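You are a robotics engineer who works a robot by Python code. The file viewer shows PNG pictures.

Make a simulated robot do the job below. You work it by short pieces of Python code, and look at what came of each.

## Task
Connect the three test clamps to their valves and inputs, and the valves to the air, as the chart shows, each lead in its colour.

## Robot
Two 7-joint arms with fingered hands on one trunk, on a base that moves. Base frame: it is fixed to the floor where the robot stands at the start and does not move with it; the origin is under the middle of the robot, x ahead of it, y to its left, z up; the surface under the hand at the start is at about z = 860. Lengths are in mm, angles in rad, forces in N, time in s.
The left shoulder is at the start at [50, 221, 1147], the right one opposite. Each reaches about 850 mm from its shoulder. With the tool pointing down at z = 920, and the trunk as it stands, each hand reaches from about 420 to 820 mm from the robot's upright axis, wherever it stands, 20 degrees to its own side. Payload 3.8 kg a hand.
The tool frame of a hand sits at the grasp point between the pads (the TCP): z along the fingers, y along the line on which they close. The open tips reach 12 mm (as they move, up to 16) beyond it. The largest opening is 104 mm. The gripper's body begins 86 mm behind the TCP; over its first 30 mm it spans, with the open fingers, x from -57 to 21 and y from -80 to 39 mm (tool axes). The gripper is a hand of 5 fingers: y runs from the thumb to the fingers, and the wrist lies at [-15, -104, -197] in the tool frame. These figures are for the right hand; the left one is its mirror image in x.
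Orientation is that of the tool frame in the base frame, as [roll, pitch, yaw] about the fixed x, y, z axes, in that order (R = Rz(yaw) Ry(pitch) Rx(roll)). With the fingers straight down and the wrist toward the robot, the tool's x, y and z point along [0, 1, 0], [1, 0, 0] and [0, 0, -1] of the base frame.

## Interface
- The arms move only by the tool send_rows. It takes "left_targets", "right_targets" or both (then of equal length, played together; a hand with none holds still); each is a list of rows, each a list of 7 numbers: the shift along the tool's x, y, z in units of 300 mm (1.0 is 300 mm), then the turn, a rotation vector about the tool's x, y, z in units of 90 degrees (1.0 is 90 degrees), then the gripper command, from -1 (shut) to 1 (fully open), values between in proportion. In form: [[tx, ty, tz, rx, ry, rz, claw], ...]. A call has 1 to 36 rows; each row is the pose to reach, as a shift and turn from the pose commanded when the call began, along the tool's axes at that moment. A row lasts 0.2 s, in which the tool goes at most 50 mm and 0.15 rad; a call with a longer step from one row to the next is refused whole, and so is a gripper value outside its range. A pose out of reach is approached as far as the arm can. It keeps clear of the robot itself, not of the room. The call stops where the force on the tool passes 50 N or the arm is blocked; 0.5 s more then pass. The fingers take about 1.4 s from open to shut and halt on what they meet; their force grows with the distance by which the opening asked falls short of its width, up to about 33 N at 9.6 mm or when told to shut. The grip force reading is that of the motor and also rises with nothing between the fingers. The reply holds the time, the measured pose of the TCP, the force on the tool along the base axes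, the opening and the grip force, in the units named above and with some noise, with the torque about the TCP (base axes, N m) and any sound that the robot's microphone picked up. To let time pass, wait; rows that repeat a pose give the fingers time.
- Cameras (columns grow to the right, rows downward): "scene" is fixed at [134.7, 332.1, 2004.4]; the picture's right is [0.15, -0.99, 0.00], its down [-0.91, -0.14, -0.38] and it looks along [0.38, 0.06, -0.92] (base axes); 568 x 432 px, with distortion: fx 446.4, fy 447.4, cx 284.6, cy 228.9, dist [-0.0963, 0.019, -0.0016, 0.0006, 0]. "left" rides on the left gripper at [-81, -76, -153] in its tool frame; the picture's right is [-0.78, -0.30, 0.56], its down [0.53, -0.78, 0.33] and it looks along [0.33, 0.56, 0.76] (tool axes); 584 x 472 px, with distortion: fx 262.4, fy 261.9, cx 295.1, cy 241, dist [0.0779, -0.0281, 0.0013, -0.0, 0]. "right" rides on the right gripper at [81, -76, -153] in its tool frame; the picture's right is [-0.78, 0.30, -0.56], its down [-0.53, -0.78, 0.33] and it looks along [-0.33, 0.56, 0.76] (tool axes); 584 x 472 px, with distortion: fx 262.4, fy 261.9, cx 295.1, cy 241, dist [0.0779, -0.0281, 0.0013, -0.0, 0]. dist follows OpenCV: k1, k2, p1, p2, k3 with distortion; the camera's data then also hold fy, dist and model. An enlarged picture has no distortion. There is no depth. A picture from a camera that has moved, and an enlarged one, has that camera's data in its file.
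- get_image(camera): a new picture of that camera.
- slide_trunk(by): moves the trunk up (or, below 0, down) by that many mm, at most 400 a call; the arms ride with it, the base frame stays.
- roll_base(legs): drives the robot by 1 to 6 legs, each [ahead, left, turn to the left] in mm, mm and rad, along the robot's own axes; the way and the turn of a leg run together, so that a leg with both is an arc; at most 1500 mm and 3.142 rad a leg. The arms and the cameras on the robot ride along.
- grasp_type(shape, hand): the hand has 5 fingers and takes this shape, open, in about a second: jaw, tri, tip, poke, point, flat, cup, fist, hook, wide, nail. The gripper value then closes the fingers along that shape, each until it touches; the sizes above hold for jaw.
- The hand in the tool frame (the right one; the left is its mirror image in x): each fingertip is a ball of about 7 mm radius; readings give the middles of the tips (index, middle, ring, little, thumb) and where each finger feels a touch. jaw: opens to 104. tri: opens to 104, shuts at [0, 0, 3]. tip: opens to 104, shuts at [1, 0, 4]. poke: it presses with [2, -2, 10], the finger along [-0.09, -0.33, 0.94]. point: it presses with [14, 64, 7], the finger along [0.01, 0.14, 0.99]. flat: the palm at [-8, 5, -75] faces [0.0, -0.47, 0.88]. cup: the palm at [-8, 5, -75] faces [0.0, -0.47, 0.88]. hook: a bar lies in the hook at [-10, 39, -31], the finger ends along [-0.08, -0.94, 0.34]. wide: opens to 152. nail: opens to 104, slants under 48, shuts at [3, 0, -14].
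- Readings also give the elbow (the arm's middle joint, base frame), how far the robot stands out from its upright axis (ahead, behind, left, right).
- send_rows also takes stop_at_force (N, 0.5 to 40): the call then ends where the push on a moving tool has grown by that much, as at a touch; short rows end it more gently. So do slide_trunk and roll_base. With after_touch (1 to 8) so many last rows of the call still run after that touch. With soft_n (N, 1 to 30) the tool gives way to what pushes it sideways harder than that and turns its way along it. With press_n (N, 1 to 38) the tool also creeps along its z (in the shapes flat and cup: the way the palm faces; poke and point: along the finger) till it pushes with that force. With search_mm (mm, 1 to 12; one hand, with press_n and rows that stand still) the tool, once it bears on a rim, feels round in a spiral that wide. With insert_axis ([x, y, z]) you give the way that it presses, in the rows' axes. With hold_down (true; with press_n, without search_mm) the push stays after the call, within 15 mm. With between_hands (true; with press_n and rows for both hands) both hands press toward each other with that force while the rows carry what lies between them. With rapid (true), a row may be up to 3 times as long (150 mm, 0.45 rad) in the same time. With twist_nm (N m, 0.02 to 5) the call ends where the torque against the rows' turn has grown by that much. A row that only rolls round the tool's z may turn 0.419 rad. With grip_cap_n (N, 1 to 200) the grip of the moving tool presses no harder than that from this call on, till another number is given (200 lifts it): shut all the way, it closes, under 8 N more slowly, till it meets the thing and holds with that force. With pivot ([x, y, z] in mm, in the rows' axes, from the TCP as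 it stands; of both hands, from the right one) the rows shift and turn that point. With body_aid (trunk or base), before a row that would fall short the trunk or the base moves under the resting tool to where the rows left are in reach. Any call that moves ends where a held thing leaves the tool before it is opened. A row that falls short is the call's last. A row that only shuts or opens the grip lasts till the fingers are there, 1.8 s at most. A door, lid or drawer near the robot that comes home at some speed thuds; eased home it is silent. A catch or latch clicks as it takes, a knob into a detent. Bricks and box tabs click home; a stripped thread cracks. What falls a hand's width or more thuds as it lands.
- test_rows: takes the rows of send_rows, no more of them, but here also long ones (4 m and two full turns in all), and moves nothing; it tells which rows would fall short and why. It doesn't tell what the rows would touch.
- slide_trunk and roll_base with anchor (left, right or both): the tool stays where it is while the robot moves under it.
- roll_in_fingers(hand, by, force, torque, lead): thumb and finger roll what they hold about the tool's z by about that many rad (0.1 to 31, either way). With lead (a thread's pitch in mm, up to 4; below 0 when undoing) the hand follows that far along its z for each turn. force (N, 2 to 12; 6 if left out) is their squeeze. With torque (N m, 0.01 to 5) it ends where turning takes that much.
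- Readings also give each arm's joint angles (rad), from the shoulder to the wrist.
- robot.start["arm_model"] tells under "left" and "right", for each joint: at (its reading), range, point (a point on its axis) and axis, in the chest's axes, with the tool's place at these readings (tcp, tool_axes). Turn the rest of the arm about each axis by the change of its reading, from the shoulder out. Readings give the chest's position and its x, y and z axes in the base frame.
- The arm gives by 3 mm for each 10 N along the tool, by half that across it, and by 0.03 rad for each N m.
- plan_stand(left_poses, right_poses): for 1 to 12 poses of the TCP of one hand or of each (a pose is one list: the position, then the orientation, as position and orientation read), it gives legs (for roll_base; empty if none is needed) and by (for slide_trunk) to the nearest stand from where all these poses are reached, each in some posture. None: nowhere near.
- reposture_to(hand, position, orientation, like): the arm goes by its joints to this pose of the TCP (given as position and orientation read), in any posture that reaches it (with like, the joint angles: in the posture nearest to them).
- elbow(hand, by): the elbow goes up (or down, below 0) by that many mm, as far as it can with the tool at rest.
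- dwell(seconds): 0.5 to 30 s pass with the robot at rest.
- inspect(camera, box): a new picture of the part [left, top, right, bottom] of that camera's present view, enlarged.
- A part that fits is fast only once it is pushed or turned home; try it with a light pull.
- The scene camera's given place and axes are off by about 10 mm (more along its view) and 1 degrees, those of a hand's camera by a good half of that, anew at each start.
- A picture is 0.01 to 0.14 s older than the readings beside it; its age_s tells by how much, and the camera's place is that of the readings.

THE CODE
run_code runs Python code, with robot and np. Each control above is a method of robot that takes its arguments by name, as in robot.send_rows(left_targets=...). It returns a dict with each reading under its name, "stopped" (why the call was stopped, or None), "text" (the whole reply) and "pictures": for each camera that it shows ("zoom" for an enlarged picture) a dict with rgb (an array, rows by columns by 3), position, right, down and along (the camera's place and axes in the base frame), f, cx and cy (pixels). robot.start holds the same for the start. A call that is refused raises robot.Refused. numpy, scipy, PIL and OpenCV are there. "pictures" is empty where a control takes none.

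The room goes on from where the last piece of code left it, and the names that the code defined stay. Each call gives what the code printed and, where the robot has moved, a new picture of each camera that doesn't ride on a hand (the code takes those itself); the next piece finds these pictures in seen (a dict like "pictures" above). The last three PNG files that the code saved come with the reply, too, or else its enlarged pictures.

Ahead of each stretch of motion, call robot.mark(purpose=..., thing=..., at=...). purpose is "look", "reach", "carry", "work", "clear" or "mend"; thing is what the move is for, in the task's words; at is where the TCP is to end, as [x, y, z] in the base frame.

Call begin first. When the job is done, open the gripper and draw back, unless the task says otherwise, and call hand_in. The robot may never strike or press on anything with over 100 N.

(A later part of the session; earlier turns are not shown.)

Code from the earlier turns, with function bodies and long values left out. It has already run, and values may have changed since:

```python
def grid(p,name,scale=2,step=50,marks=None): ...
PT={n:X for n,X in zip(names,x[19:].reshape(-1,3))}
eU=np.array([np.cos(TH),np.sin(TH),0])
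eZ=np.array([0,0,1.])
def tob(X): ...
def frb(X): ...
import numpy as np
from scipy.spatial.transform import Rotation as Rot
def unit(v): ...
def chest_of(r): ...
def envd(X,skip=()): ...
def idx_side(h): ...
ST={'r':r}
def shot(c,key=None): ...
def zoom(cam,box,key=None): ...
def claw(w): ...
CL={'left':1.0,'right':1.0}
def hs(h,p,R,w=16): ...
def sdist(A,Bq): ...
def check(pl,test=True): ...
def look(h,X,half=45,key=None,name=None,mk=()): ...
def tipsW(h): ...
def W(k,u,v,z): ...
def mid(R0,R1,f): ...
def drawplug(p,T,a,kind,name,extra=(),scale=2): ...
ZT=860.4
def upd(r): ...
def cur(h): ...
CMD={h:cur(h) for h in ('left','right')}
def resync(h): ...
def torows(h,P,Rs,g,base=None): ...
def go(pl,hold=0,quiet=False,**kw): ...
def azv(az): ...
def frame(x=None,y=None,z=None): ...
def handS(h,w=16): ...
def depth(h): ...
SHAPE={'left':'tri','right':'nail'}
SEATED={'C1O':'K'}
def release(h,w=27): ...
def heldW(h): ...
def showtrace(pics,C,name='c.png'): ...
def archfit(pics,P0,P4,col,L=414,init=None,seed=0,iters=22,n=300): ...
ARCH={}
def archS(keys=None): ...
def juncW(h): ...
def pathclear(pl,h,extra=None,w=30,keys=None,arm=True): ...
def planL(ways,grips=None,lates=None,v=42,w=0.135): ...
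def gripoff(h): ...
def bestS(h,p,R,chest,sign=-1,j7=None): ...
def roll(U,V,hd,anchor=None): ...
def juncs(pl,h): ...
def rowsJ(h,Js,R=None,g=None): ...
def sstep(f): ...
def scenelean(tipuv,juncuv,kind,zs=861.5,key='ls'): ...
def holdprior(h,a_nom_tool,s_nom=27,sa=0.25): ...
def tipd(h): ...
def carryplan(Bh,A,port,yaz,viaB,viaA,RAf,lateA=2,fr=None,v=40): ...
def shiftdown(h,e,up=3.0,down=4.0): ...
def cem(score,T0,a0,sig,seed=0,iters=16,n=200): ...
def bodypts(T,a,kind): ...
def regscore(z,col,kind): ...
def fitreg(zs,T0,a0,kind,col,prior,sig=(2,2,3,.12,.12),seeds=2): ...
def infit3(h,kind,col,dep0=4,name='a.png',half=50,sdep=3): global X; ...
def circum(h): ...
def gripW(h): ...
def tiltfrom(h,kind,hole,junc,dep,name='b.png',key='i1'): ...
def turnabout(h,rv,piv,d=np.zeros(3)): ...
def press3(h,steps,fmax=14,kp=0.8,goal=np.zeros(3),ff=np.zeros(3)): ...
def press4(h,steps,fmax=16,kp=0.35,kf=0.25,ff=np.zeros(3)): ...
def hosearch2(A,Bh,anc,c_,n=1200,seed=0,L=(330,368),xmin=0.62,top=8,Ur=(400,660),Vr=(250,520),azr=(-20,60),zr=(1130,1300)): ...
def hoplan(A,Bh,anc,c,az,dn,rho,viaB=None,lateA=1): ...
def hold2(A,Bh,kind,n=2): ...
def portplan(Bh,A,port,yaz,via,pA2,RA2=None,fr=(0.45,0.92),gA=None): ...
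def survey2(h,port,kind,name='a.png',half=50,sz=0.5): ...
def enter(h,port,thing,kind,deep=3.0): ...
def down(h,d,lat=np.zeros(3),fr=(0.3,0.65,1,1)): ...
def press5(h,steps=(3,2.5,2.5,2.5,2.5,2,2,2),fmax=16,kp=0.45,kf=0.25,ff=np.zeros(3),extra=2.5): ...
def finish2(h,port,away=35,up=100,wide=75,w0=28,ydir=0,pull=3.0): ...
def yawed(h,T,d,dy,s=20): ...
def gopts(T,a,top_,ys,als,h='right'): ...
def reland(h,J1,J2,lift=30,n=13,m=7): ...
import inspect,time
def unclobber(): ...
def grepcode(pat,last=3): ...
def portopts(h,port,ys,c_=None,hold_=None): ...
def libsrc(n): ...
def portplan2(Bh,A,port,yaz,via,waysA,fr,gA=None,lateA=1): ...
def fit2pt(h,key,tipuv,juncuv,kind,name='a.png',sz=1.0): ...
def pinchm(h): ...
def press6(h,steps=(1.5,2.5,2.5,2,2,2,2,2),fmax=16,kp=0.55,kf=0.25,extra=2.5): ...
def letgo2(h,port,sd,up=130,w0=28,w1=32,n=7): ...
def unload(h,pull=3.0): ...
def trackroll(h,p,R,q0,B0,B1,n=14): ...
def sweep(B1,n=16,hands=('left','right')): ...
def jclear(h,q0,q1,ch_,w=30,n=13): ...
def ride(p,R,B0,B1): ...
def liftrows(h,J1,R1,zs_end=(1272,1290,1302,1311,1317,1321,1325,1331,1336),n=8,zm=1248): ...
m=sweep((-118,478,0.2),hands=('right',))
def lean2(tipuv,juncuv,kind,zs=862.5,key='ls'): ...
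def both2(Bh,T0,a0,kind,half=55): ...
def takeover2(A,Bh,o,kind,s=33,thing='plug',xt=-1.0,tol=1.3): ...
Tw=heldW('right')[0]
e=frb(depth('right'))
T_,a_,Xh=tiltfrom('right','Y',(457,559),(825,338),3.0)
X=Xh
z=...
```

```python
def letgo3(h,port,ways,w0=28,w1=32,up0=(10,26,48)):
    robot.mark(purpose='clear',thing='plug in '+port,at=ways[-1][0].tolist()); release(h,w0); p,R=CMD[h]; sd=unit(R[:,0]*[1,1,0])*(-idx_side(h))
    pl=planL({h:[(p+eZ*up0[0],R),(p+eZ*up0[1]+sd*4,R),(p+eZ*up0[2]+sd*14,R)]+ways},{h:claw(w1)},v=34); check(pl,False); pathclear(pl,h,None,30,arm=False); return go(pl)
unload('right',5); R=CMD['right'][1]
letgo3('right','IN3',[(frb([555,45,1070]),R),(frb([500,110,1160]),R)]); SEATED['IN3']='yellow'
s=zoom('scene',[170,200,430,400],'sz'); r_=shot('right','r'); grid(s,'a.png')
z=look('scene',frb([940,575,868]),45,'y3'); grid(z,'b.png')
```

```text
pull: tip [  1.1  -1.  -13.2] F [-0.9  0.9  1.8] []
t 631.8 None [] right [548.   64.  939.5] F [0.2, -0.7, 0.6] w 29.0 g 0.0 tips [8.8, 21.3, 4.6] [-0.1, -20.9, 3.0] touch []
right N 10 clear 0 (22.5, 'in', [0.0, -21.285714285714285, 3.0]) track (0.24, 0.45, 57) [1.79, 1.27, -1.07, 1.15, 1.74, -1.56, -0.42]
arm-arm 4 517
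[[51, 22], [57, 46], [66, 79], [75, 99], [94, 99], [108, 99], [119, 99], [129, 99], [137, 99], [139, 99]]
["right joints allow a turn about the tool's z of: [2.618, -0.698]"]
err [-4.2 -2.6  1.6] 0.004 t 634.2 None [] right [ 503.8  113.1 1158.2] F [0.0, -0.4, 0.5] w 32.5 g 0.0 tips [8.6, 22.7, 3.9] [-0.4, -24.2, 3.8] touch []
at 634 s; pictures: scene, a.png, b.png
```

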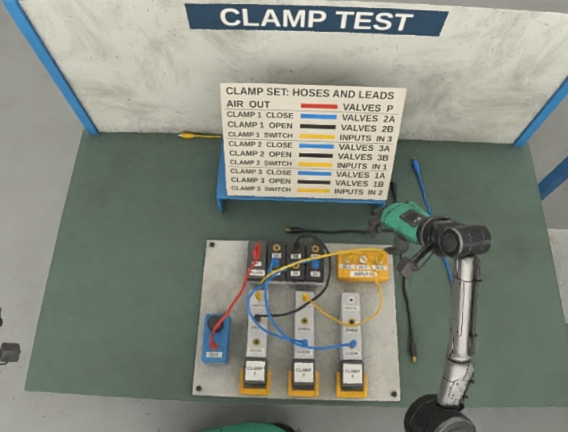

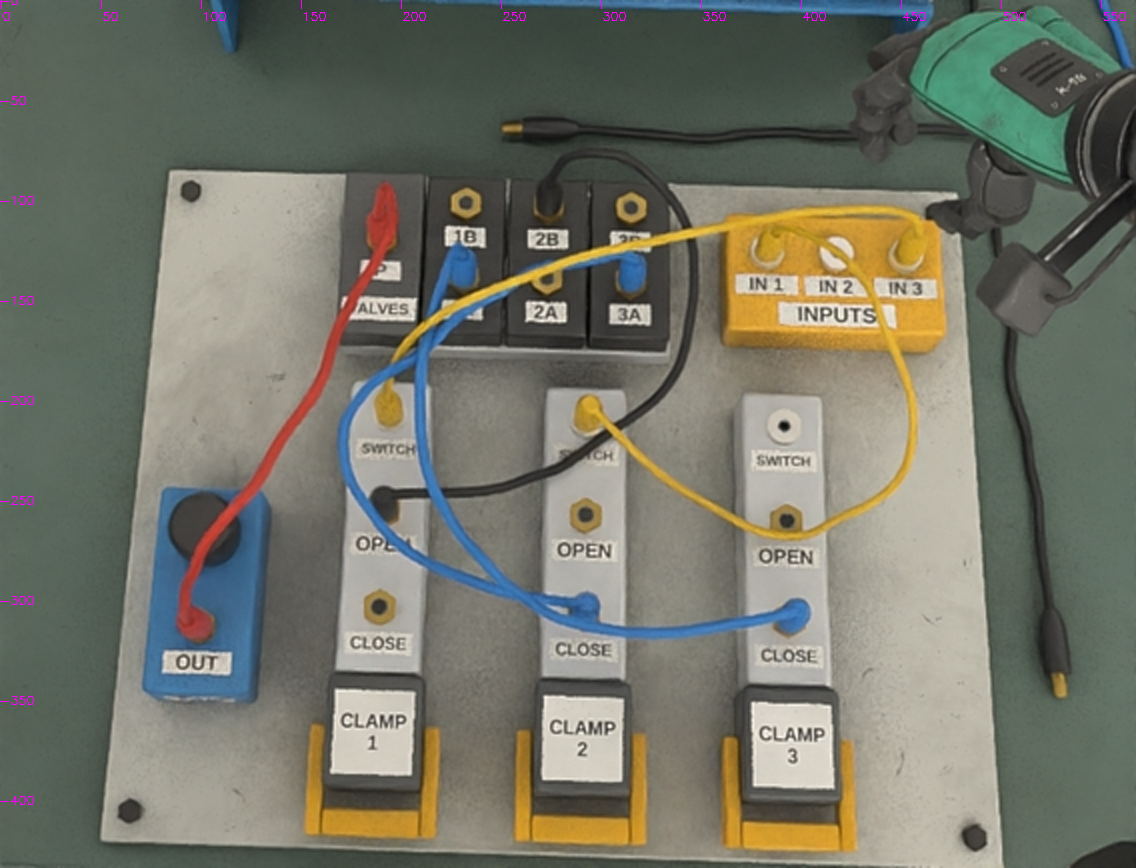

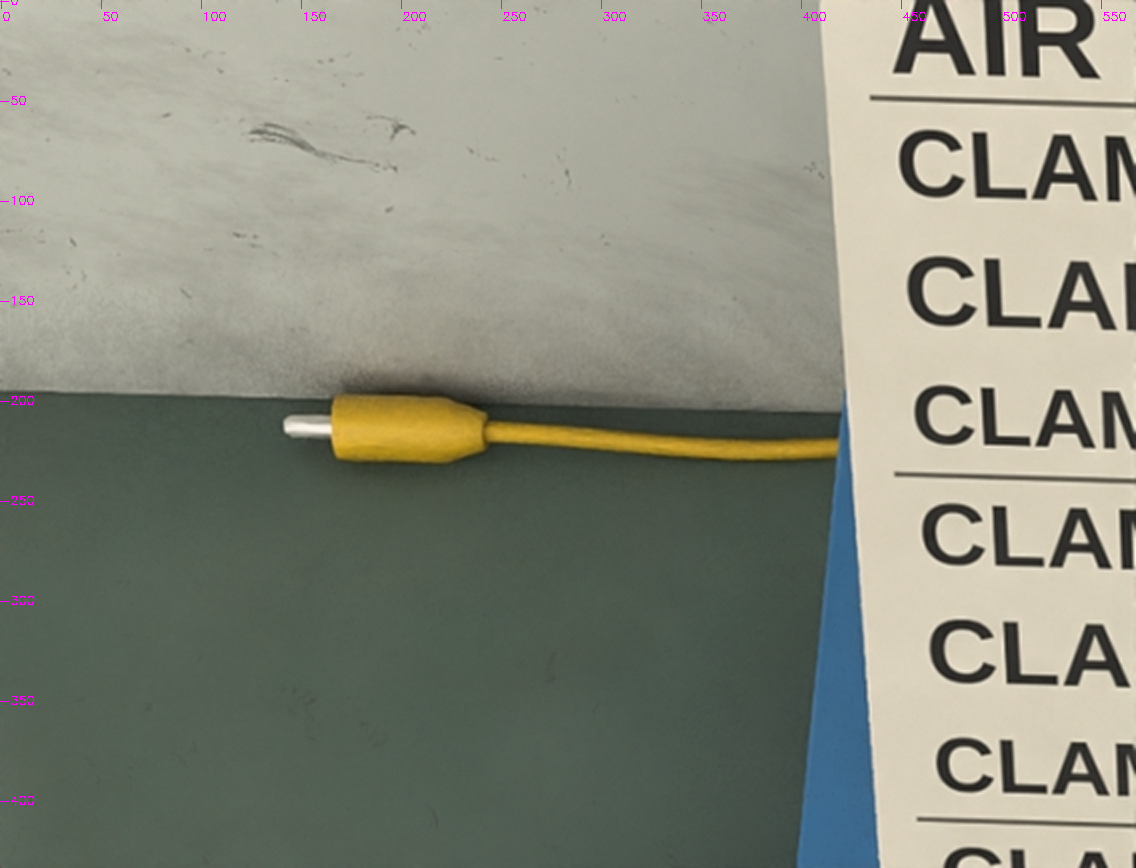

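```python
C,c=archfit([s,r_],PT['C1S']+[0,0,37],PT['IN3']+[0,0,37],'Y',init=np.array([frb([440,390,1080]),frb([500,230,1080]),frb([545,70,1040])])); print(round(c),[tob(x).round().tolist() for x in C[::4]]); ARCH['Y2']=C
Cr,c=archfit([s,r_],PT['AIR']+[0,0,37] if 'AIR' in PT else ARCH['R'][0],ARCH['R'][-1],'R',init=np.array([frb([330,480,1100]),frb([440,410,950]),frb([560,380,1100])])); print(round(c),[tob(x).round().tolist() for x in Cr[::4]])
showtrace([s,r_],np.r_[C,Cr],'c.png')
for u,vw,vc in ((500,404,432),(600,407,439),(700,409,448),(760,410,449),(830,412,447)):
    print(tob(W('y3',u,vw,ZT)),tob(W('y3',u,vc,ZT+2)),tob(W('y3',u,vc,ZT+6)))
print(tob(W('y3',100,393,ZT)))
```

```text
13 [[439.0, 375.0, 957.0], [456.0, 365.0, 1005.0], [472.0, 337.0, 1031.0], [487.0, 299.0, 1042.0], [500.0, 255.0, 1045.0], [513.0, 210.0, 1042.0], [524.0, 167.0, 1035.0], [534.0, 129.0, 1025.0], [541.0, 99.0, 1010.0], [545.0, 78.0, 985.0]]
41 [[315.0, 476.0, 961.0], [317.0, 468.0, 1030.0], [338.0, 449.0, 1066.0], [373.0, 427.0, 1079.0], [414.0, 405.0, 1077.0], [457.0, 389.0, 1065.0], [495.0, 379.0, 1048.0], [526.0, 376.0, 1028.0], [546.0, 379.0, 1006.0], [552.0, 383.0, 983.0]]
[956.3 599.  860.4] [946.8 597.7 862.4] [944.1 596.7 866.4]
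[956.1 574.3 860.4] [945.5 573.  862.4] [942.8 572.  866.4]
[956.3 549.7 860.4] [943.6 548.2 862.4] [940.9 547.4 866.4]
[956.4 534.9 860.4] [943.7 533.5 862.4] [941.  532.7 866.4]
[956.3 517.6 860.4] [944.8 516.5 862.4] [942.1 515.7 866.4]
[956.6 697.8 860.4]
at 634 s; pictures: c.png
```

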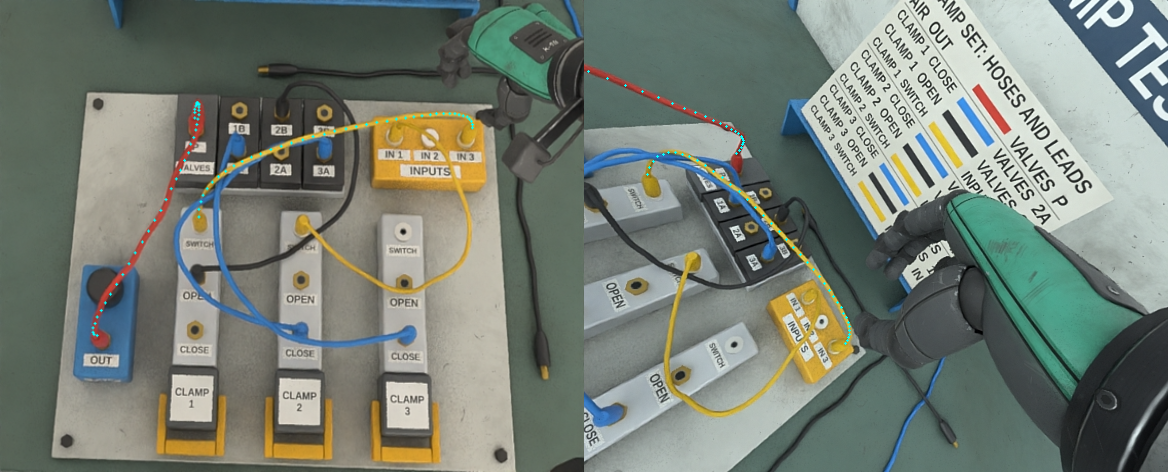

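```python
ARCH['R']=Cr
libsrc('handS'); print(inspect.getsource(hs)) 
m=sweep((-5,620,-1.15))
if m>20:
    robot.mark(purpose='reach',thing='yellow lead at the wall',at=frb([890,560,870]).tolist())
    ch=roll(-5,620,-1.15)
    r=upd(robot.grasp_type(shape='point',hand='left')); resync('left'); print(r['left_fingertips'],r['left_width'],np.round(r['left_joint angles'],2))
    z=look('scene',cur('left')[0],70,'lh'); grid(z,'a.png'); grid(shot('left','l'),'b.png')
```

```text
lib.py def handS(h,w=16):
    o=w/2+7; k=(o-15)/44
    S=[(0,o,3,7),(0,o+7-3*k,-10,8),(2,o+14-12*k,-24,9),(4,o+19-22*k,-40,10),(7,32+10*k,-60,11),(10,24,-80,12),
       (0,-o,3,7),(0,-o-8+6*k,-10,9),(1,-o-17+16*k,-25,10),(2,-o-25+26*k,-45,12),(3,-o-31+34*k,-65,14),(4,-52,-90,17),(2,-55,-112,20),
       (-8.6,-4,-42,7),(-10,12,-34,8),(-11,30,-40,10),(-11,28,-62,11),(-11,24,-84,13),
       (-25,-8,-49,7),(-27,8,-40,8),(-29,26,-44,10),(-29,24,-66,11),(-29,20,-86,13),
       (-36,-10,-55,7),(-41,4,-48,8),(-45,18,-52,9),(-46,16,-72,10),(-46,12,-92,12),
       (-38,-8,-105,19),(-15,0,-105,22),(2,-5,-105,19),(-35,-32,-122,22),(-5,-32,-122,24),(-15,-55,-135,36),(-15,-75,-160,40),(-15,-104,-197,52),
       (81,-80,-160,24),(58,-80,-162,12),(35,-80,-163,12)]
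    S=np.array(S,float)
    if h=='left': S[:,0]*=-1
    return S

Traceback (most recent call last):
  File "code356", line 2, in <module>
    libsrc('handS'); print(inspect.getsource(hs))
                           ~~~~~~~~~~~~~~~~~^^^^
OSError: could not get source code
at 634 s; pictures: none, as the robot has not moved
```

```python
m=sweep((-5,620,-1.15))
if m>20:
    robot.mark(purpose='reach',thing='yellow lead at the wall',at=frb([890,560,870]).tolist())
    ch=roll(-5,620,-1.15)
    r=upd(robot.grasp_type(shape='point',hand='left')); resync('left'); print(r['left_fingertips'],r['left_width'],np.round(r['left_joint angles'],2))
    z=look('scene',cur('left')[0],70,'lh'); grid(z,'a.png'); grid(shot('left','l'),'b.png')
```

```text
left [(346, 338), (328, 338), (310, 338), (293, 324), (276, 311), (261, 300), (239, 288), (215, 277), (190, 270), (168, 266), (148, 266), (135, 266), (130, 269), (133, 276), (141, 268), (150, 252)]
right [(134, 232), (149, 238), (168, 253), (194, 261), (225, 267), (260, 278), (298, 287), (337, 288), (370, 293), (403, 308), (438, 329), (473, 357), (508, 389), (543, 424), (549, 462), (553, 486)]
None [ -7.8 620.9  -1.2]
t 638.3 None [] left [ 449.7  230.4 1199.3] F [-0.5, -0.1, 0.1] w 30.1 g 0.1 tips [-1.2, 22.0, -14.2] [-2.3, -23.3, -15.2] touch []
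t 638.3 None [] right [-257.1  -58.1 1158. ] F [-0.7, 0.7, -0.7] w 32.5 g 0.1 tips [8.6, 22.7, 3.9] [-0.4, -24.2, 3.8] touch []
[[-14.1, 66.1, -2.5], [9.8, -8.2, -52.3], [25.0, -9.9, -60.1], [37.5, -9.9, -60.8], [-17.7, 32.6, -27.0]] 0.0 [ 2.3  1.2 -1.6  2.   1.1 -1.3  0.9]
at 640 s; pictures: scene, a.png, b.png
```

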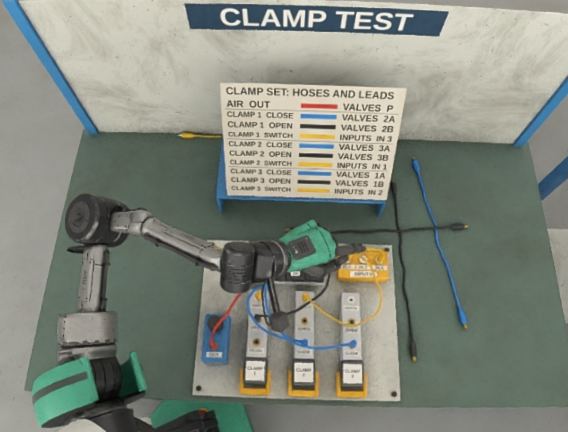

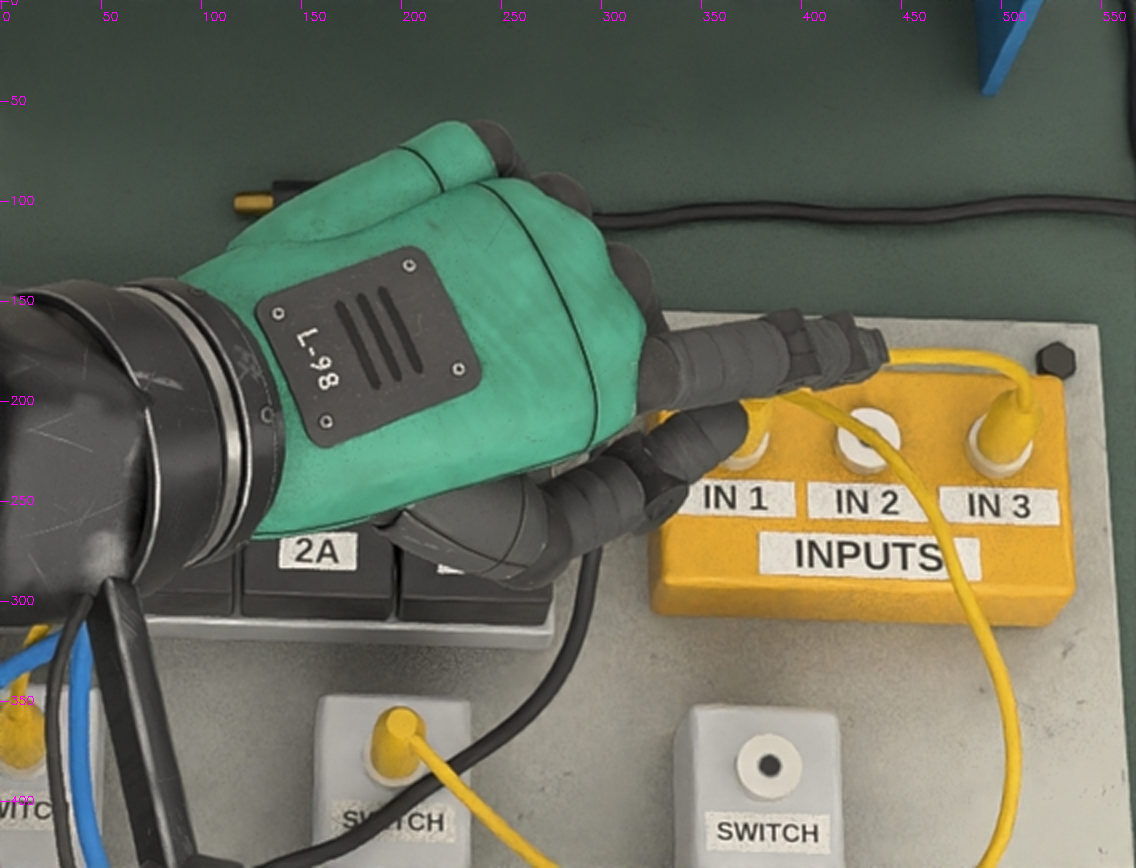

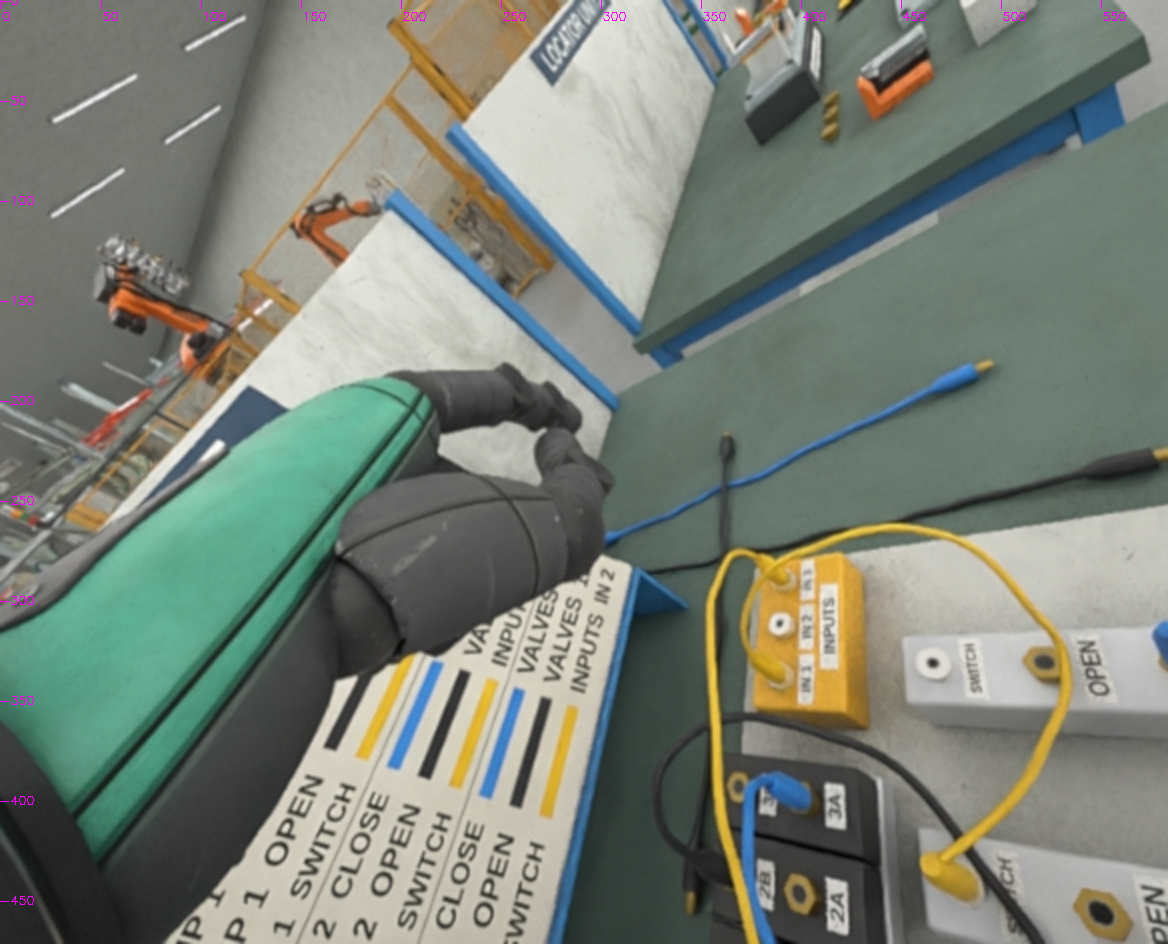

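```python
SHAPE['left']='point'; CL['left']=1.0
TIP=np.array([-14.1,66.1,-2.5])
SP=np.r_[[[-14,66,-2.5,7],[-14,62,-25,9],[-13,56,-50,10],[-12,40,-85,12],[-18,33,-27,7],[-16,10,-38,11],[-12,-20,-60,15]],handS('left',16)[11:]]
def pclear(p,R,skip=1):
    X_=SP[skip:,:3]@R.T+p; D,N=envd(X_); D=D-SP[skip:,3:4]; i,j=np.unravel_index(D.argmin(),D.shape); return round(float(D[i,j])),N[j],int(i+skip)
def fpose(F,yaz=-15,t=12):
    R=frame(z=unit(-eZ*np.cos(np.radians(t))+azv(yaz)*np.sin(np.radians(t))),y=azv(yaz)); return frb(F)-R@TIP,R
ch=chest_of(ST['r'])
for yaz in (-25,-15,-5):
    for F in ([949,545,867.5],[880,550,867.5],[815,560,867.5]):
        p,R=fpose(F,yaz); sc,q=bestS('left',p,R,ch); print(yaz,F,pclear(p,R),sc,q.round(1))
p1,R1=fpose([932,546,888],-12); p0,R0=cur('left')
pl=planL({'left':[(frb([560,450,1200]),mid(R0,R1,0.45)),(frb([740,590,1080]),mid(R0,R1,0.9)),(p1+frb([-30,12,60]),R1),(p1,R1)]}); check(pl)
print([pclear(p_,R_,0)[:2] for p_,R_ in zip(pl['left'][0],pl['left'][1].as_matrix())]); print([round(sdist(np.c_[SP[:,:3]@R_.T+p_,SP[:,3]],archS())) for p_,R_ in zip(pl['left'][0],pl['left'][1].as_matrix())])
```

```text
-25 [949, 545, 867.5] (3, 'wall', 1) 0.7 [ 1.6  0.6  1.8  1.  -0.8 -0.9 -1.2]
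-25 [880, 550, 867.5] (20, 'table', 1) 0.81 [-0.3  0.9  0.9  1.5  0.8 -1.   0.1]
-25 [815, 560, 867.5] (20, 'table', 1) 0.65 [ 1.7  0.3  1.9  1.8 -0.7 -1.1 -1.6]
-15 [949, 545, 867.5] (3, 'wall', 1) 0.81 [ 1.4  0.4  1.7  1.2 -0.8 -0.9 -1. ]
-15 [880, 550, 867.5] (20, 'table', 1) 0.83 [-0.3  0.9  0.8  1.6  0.6 -1.   0.5]
-15 [815, 560, 867.5] (20, 'table', 1) 0.66 [-0.5  0.7  0.9  1.9  0.6 -1.1  0.6]
-5 [949, 545, 867.5] (0, 'chart', 32) 0.68 [ 1.7  0.4  1.9  1.2 -1.  -0.5 -0.9]
-5 [880, 550, 867.5] (20, 'table', 1) 0.87 [-0.3  0.9  0.7  1.6  0.5 -1.1  0.7]
-5 [815, 560, 867.5] (20, 'table', 1) 0.62 [-0.4  0.8  0.8  1.9  0.4 -1.2  0.8]
left N 21 clear 20 (14.0, 'wall', [-0.0, 63.0, -10.0]) track (0.69, 0.27, 102) [1.25, 1.66, -1.48, 1.17, 1.23, -0.62, 0.76]
arm-arm 0 535
every row is in reach
left fingertips at the last pose, as now bent (base frame): [[860.0, 654.0, 895.0], [783.0, 684.0, 937.0], [782.0, 700.0, 944.0], [783.0, 713.0, 945.0], [824.0, 653.0, 916.0]]
[(299, 'clamp'), (298, 'valves'), (297, 'valves'), (284, 'chart'), (263, 'chart'), (241, 'chart'), (217, 'chart'), (188, 'chart'), (156, 'chart'), (123, 'chart'), (95, 'chart'), (78, 'chart'), (75, 'chart'), (81, 'chart'), (82, 'chart'), (82, 'chart'), (67, 'wall'), (46, 'wall'), (27, 'wall'), (17, 'wall'), (14, 'wall')]
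[181, 174, 169, 164, 165, 171, 186, 203, 219, 233, 246, 248, 249, 246, 239, 232, 227, 225, 224, 224, 224]
at 640 s; pictures: scene
```

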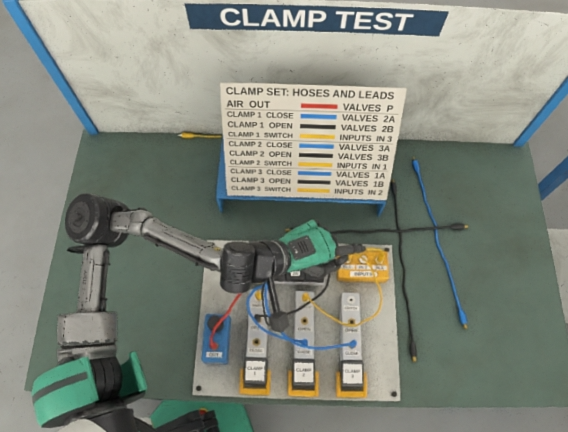

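```python
p1,R1=fpose([932,546,886],-18); print(pclear(*fpose([949,546,867.5],-18),skip=2))
pl=planL({'left':[(frb([560,450,1200]),mid(R0,R1,0.45)),(frb([740,590,1080]),mid(R0,R1,0.9)),(p1+frb([-30,12,60]),R1),(p1,R1)]}); check(pl,False)
robot.mark(purpose='reach',thing='cable of the yellow lead at the wall',at=fpose([949,546,867.5],-18)[0].tolist())
go(pl,hold=1); print(tob(tipsW('left')[0]),ST['r']['left_fingertips'])
z=look('left',frb([945,570,868]),70,'w1'); grid(z,'a.png',) ; z=look('scene',frb([935,565,868]),45,'y3'); grid(z,'b.png')
```

```text
(13, 'wall', 2)
left N 21 clear 20 (12.4, 'wall', [-0.0, 63.0, -10.0]) track (0.7, 0.27, 102) [1.38, 1.67, -1.62, 1.13, 1.4, -0.56, 0.51]
arm-arm 0 535
["left joints allow a turn about the tool's z of: [0.175, -1.396]"]
err [-1.   0.9 -1.1] 0.004 t 644.8 None [] left [877.  579.5 885.1] F [0.5, -0.4, 0.4] w 96.0 g 0.0 tips [-14.1, 61.9, 0.4] [-17.9, 31.2, -26.6] touch []
[929.2 546.3 890.8] [[-14.1, 61.9, 0.4], [10.0, -7.0, -57.0], [24.1, -9.7, -62.7], [37.0, -10.7, -67.7], [-17.9, 31.2, -26.6]]
at 645 s; pictures: scene, a.png, b.png
```

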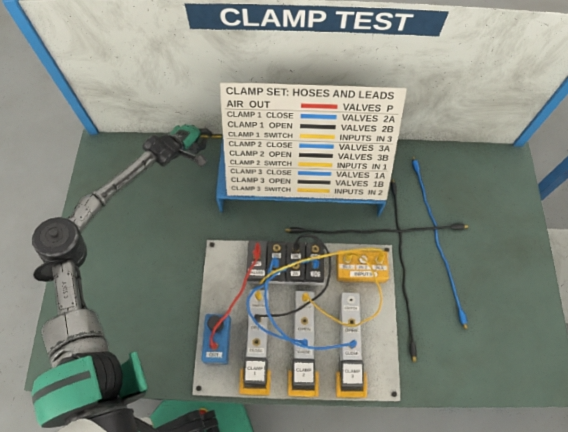

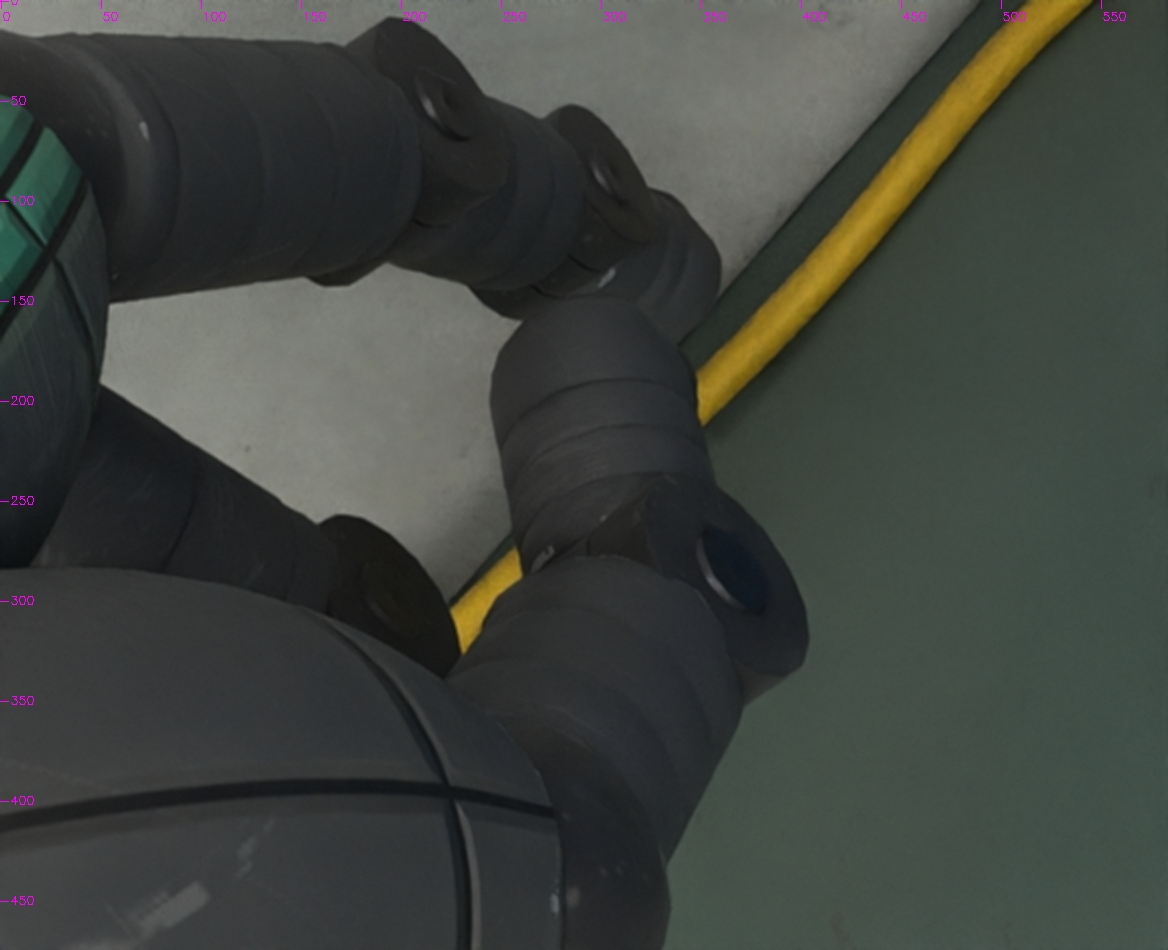

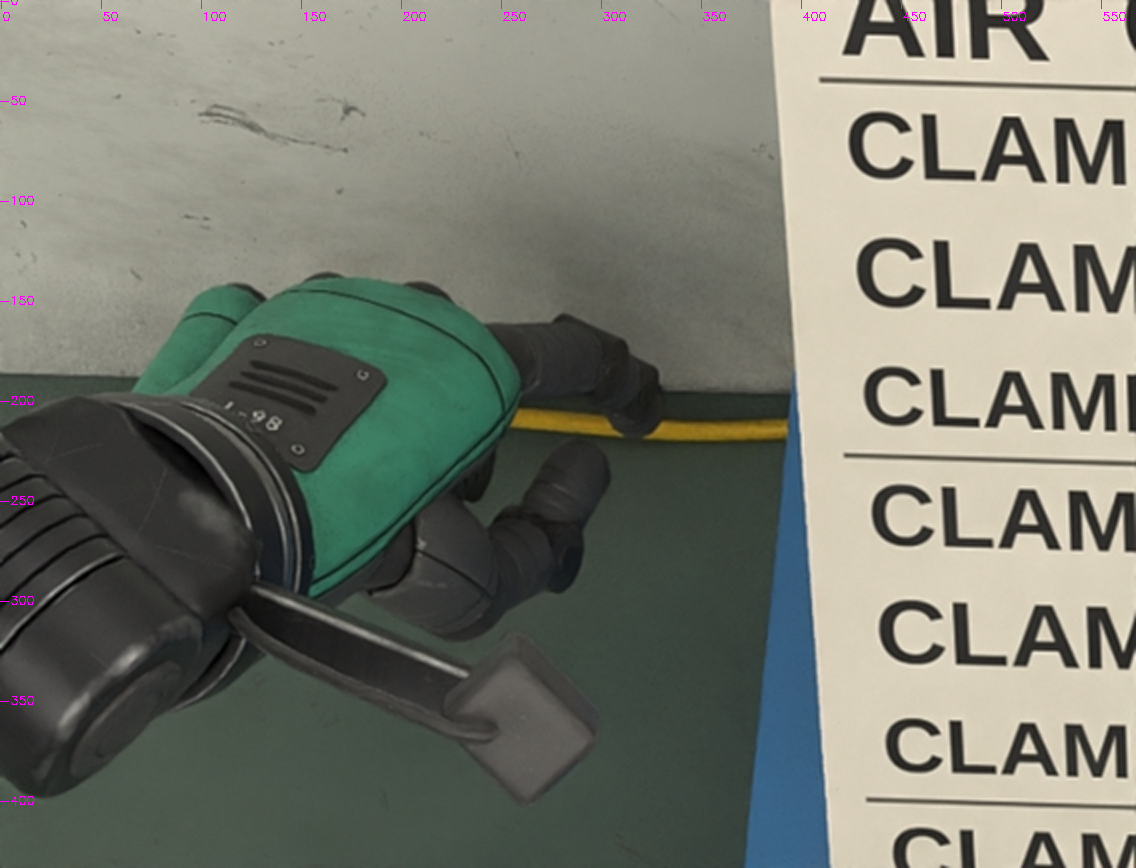

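```python
for uv in ((725,288),(810,192),(950,32)): print('wall',tob(W('w1',*uv,ZT)))
for uv in ((715,388),(800,298),(900,178),(1000,55)): print('cable',tob(W('w1',*uv,ZT+2.3)))
TIP=np.array(ST['r']['left_fingertips'][0])
robot.mark(purpose='work',thing='cable of the yellow lead: hook it off the wall',at=fpose([815,560,867.5],-18)[0].tolist())
p,R=CMD['left']; P=np.array([p+eU*u-eZ*z_ for u,z_ in ((5,3),(10,6),(14,9),(17,11),(19,12),(21,12),(23,12),(25,12))])
r=upd(robot.send_rows(left_targets=torows('left',P,Rot.from_matrix([R]*len(P)),np.ones(len(P))),stop_at_force=2.5)); resync('left'); print(r['stopped'],tob(tipsW('left')[0]),tob(r['left_ft_force']),r.get('left_touch'),r['left_fingertips'][0])
```

```text
wall [957.5 545.2 860.4]
wall [957.4 530.8 860.4]
wall [957.6 507.3 860.4]
cable [944.8 553.4 862.7]
cable [944.3 539.9 862.7]
cable [945.1 523.2 862.7]
cable [946.2 506.4 862.7]
stopped in row 8 (left hand): the force on the tool changed by as much as was asked; the commanded pose now lies on the row's line, as far along as the tool got [948.  548.1 879.6] [-3.2  0.7 -0.5] [[-9.9, 66.9, 5.9], None, None, None, None] [-12.9, 59.9, 0.5]
at 647 s; pictures: scene
```

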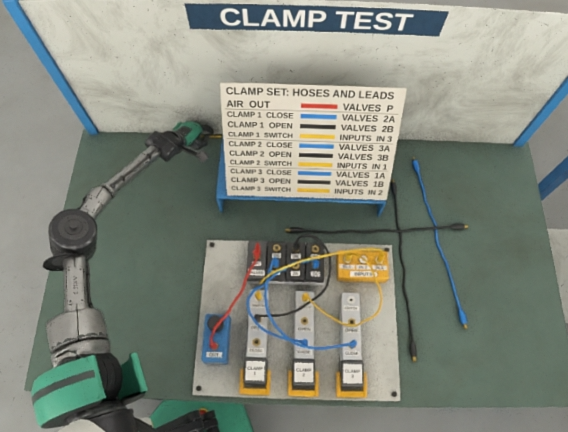

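```python
p,R=CMD['left']; P=np.array([p-eU*u-eZ*z_ for u,z_ in ((1.0,3),(1.2,6),(1.2,8.5),(1.2,10.5),(1.2,12.5),(1.2,12.5))])
r=upd(robot.send_rows(left_targets=torows('left',P,Rot.from_matrix([R]*len(P)),np.ones(len(P))))); CMD['left']=(P[-1],R); print(r['stopped'],tob(tipsW('left')[0]),tob(r['left_ft_force']),r.get('left_touch'),r['left_fingertips'][0])
z=look('left',frb([945,545,868]),45,'w1'); grid(z,'a.png',) ; z=look('scene',frb([935,565,868]),30,'y3'); grid(z,'b.png')
```

```text
None [948.7 544.3 870.5] [-6.4 -1.   3.8] [[-10.8, 69.0, 5.4], None, None, None, None] [-14.6, 63.2, -0.5]
at 649 s; pictures: scene, a.png, b.png
```

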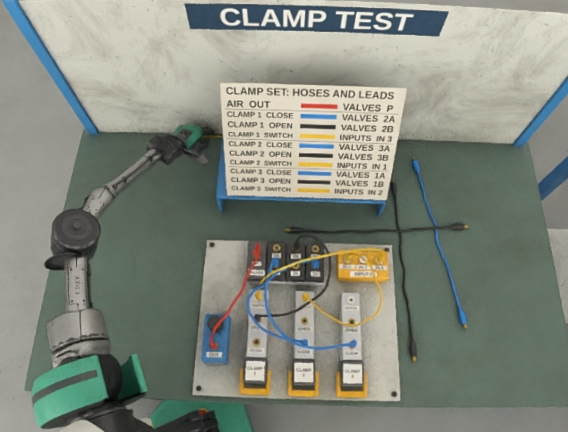

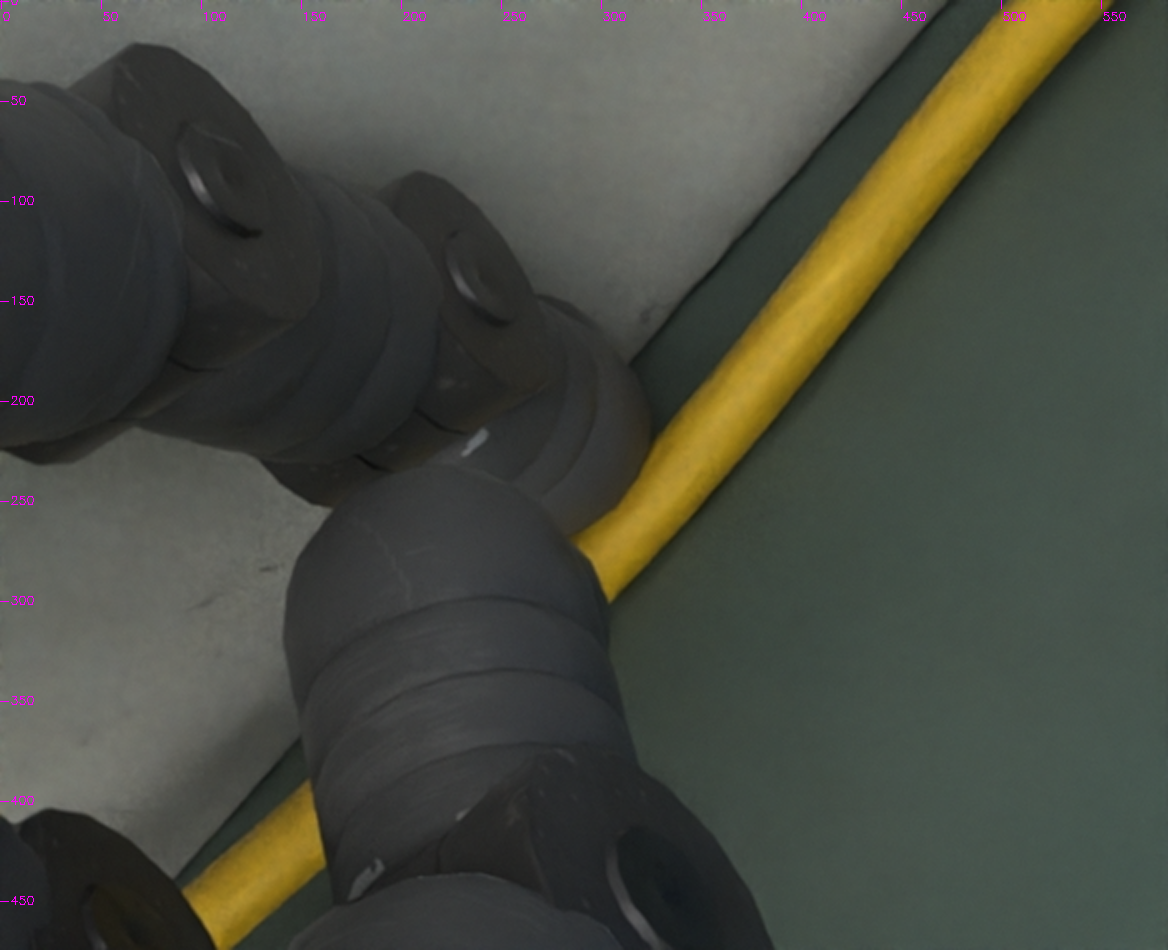

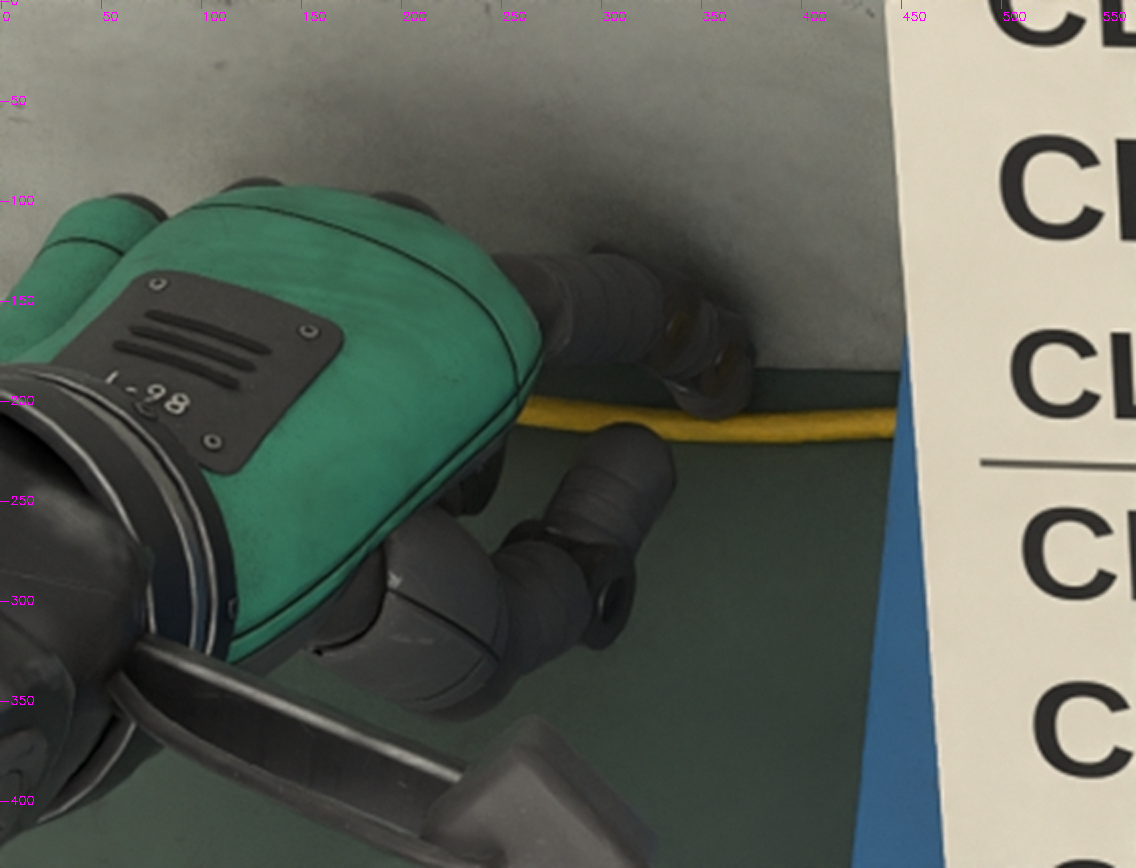

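```python
p,R=CMD['left']; P=np.array([p-eU*u-eZ*z_ for u,z_ in ((1.5,0.8),(2.5,1.8),(2.5,2.6),(2.5,2.6))])
r=upd(robot.send_rows(left_targets=torows('left',P,Rot.from_matrix([R]*len(P)),np.ones(len(P))))); CMD['left']=(P[-1],R); print(r['stopped'],tob(tipsW('left')[0]),tob(r['left_ft_force']),r.get('left_touch'),r['left_fingertips'][0])
z=look('left',frb([945,545,868]),45,'w1'); grid(z,'a.png',)
```

```text
None [948.3 544.6 868.9] [-4.1 -0.3  4.4] [[-10.0, 71.0, 4.5], None, None, None, None] [-13.7, 63.7, -1.4]
at 651 s; pictures: scene, a.png
```

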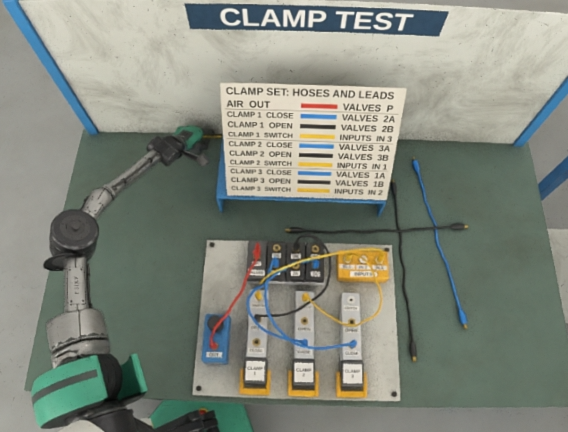

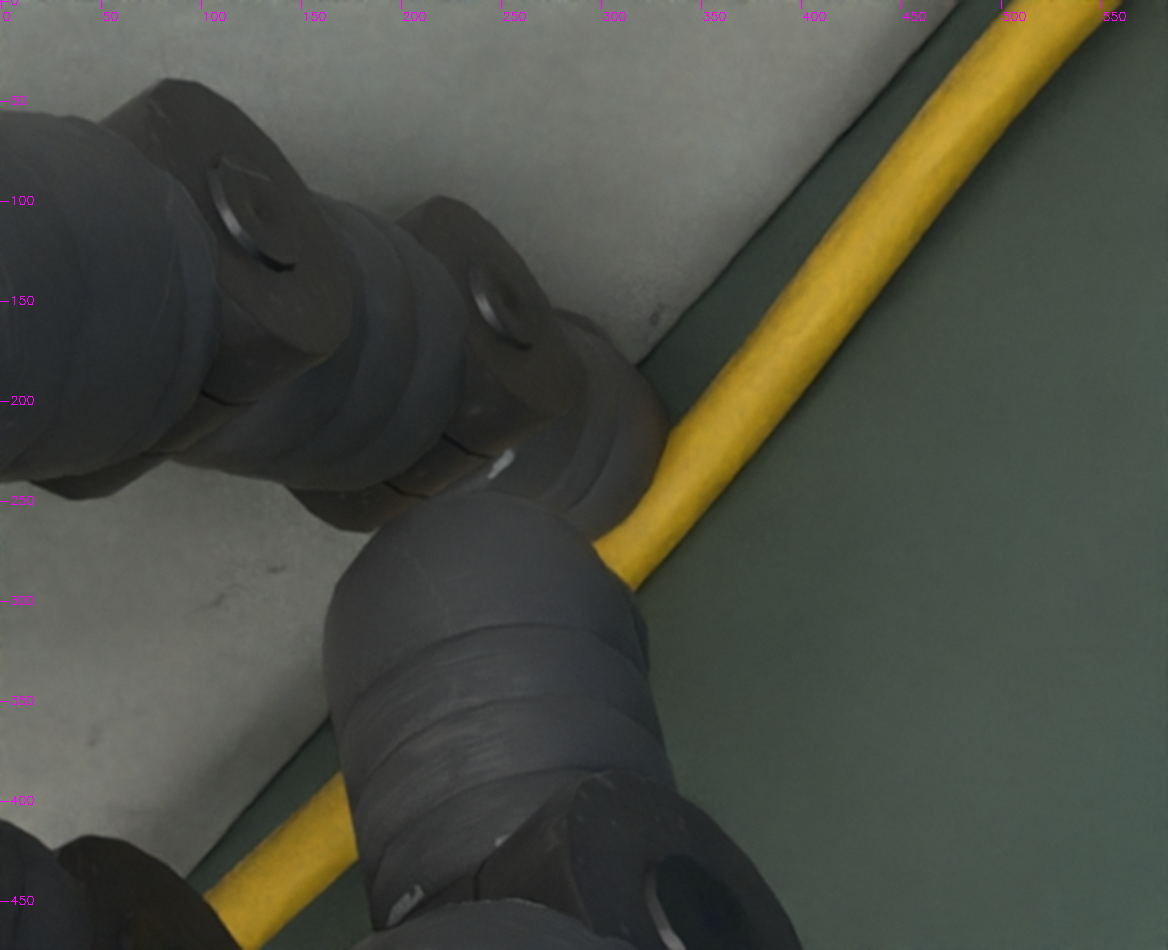

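```python
p,R=CMD['left']; P=np.array([p-eU*u-eZ*z_ for u,z_ in ((2.5,0.6),(6,0.6),(11,0.3),(17,0),(23,0),(27,0),(27,0))])
r=upd(robot.send_rows(left_targets=torows('left',P,Rot.from_matrix([R]*len(P)),np.ones(len(P))))); CMD['left']=(P[-1],R); print(r['stopped'],tob(tipsW('left')[0]),tob(r['left_ft_force']),r.get('left_touch'),r['left_fingertips'][0])
z=look('left',frb([935,545,868]),70,'w1'); grid(z,'a.png',); z=look('scene',frb([925,585,868]),40,'y3'); grid(z,'b.png')
```

```text
None [922.8 544.  865.4] [ 0.9 -0.1  3.8] None [-15.3, 63.3, 1.0]
at 653 s; pictures: scene, a.png, b.png
```

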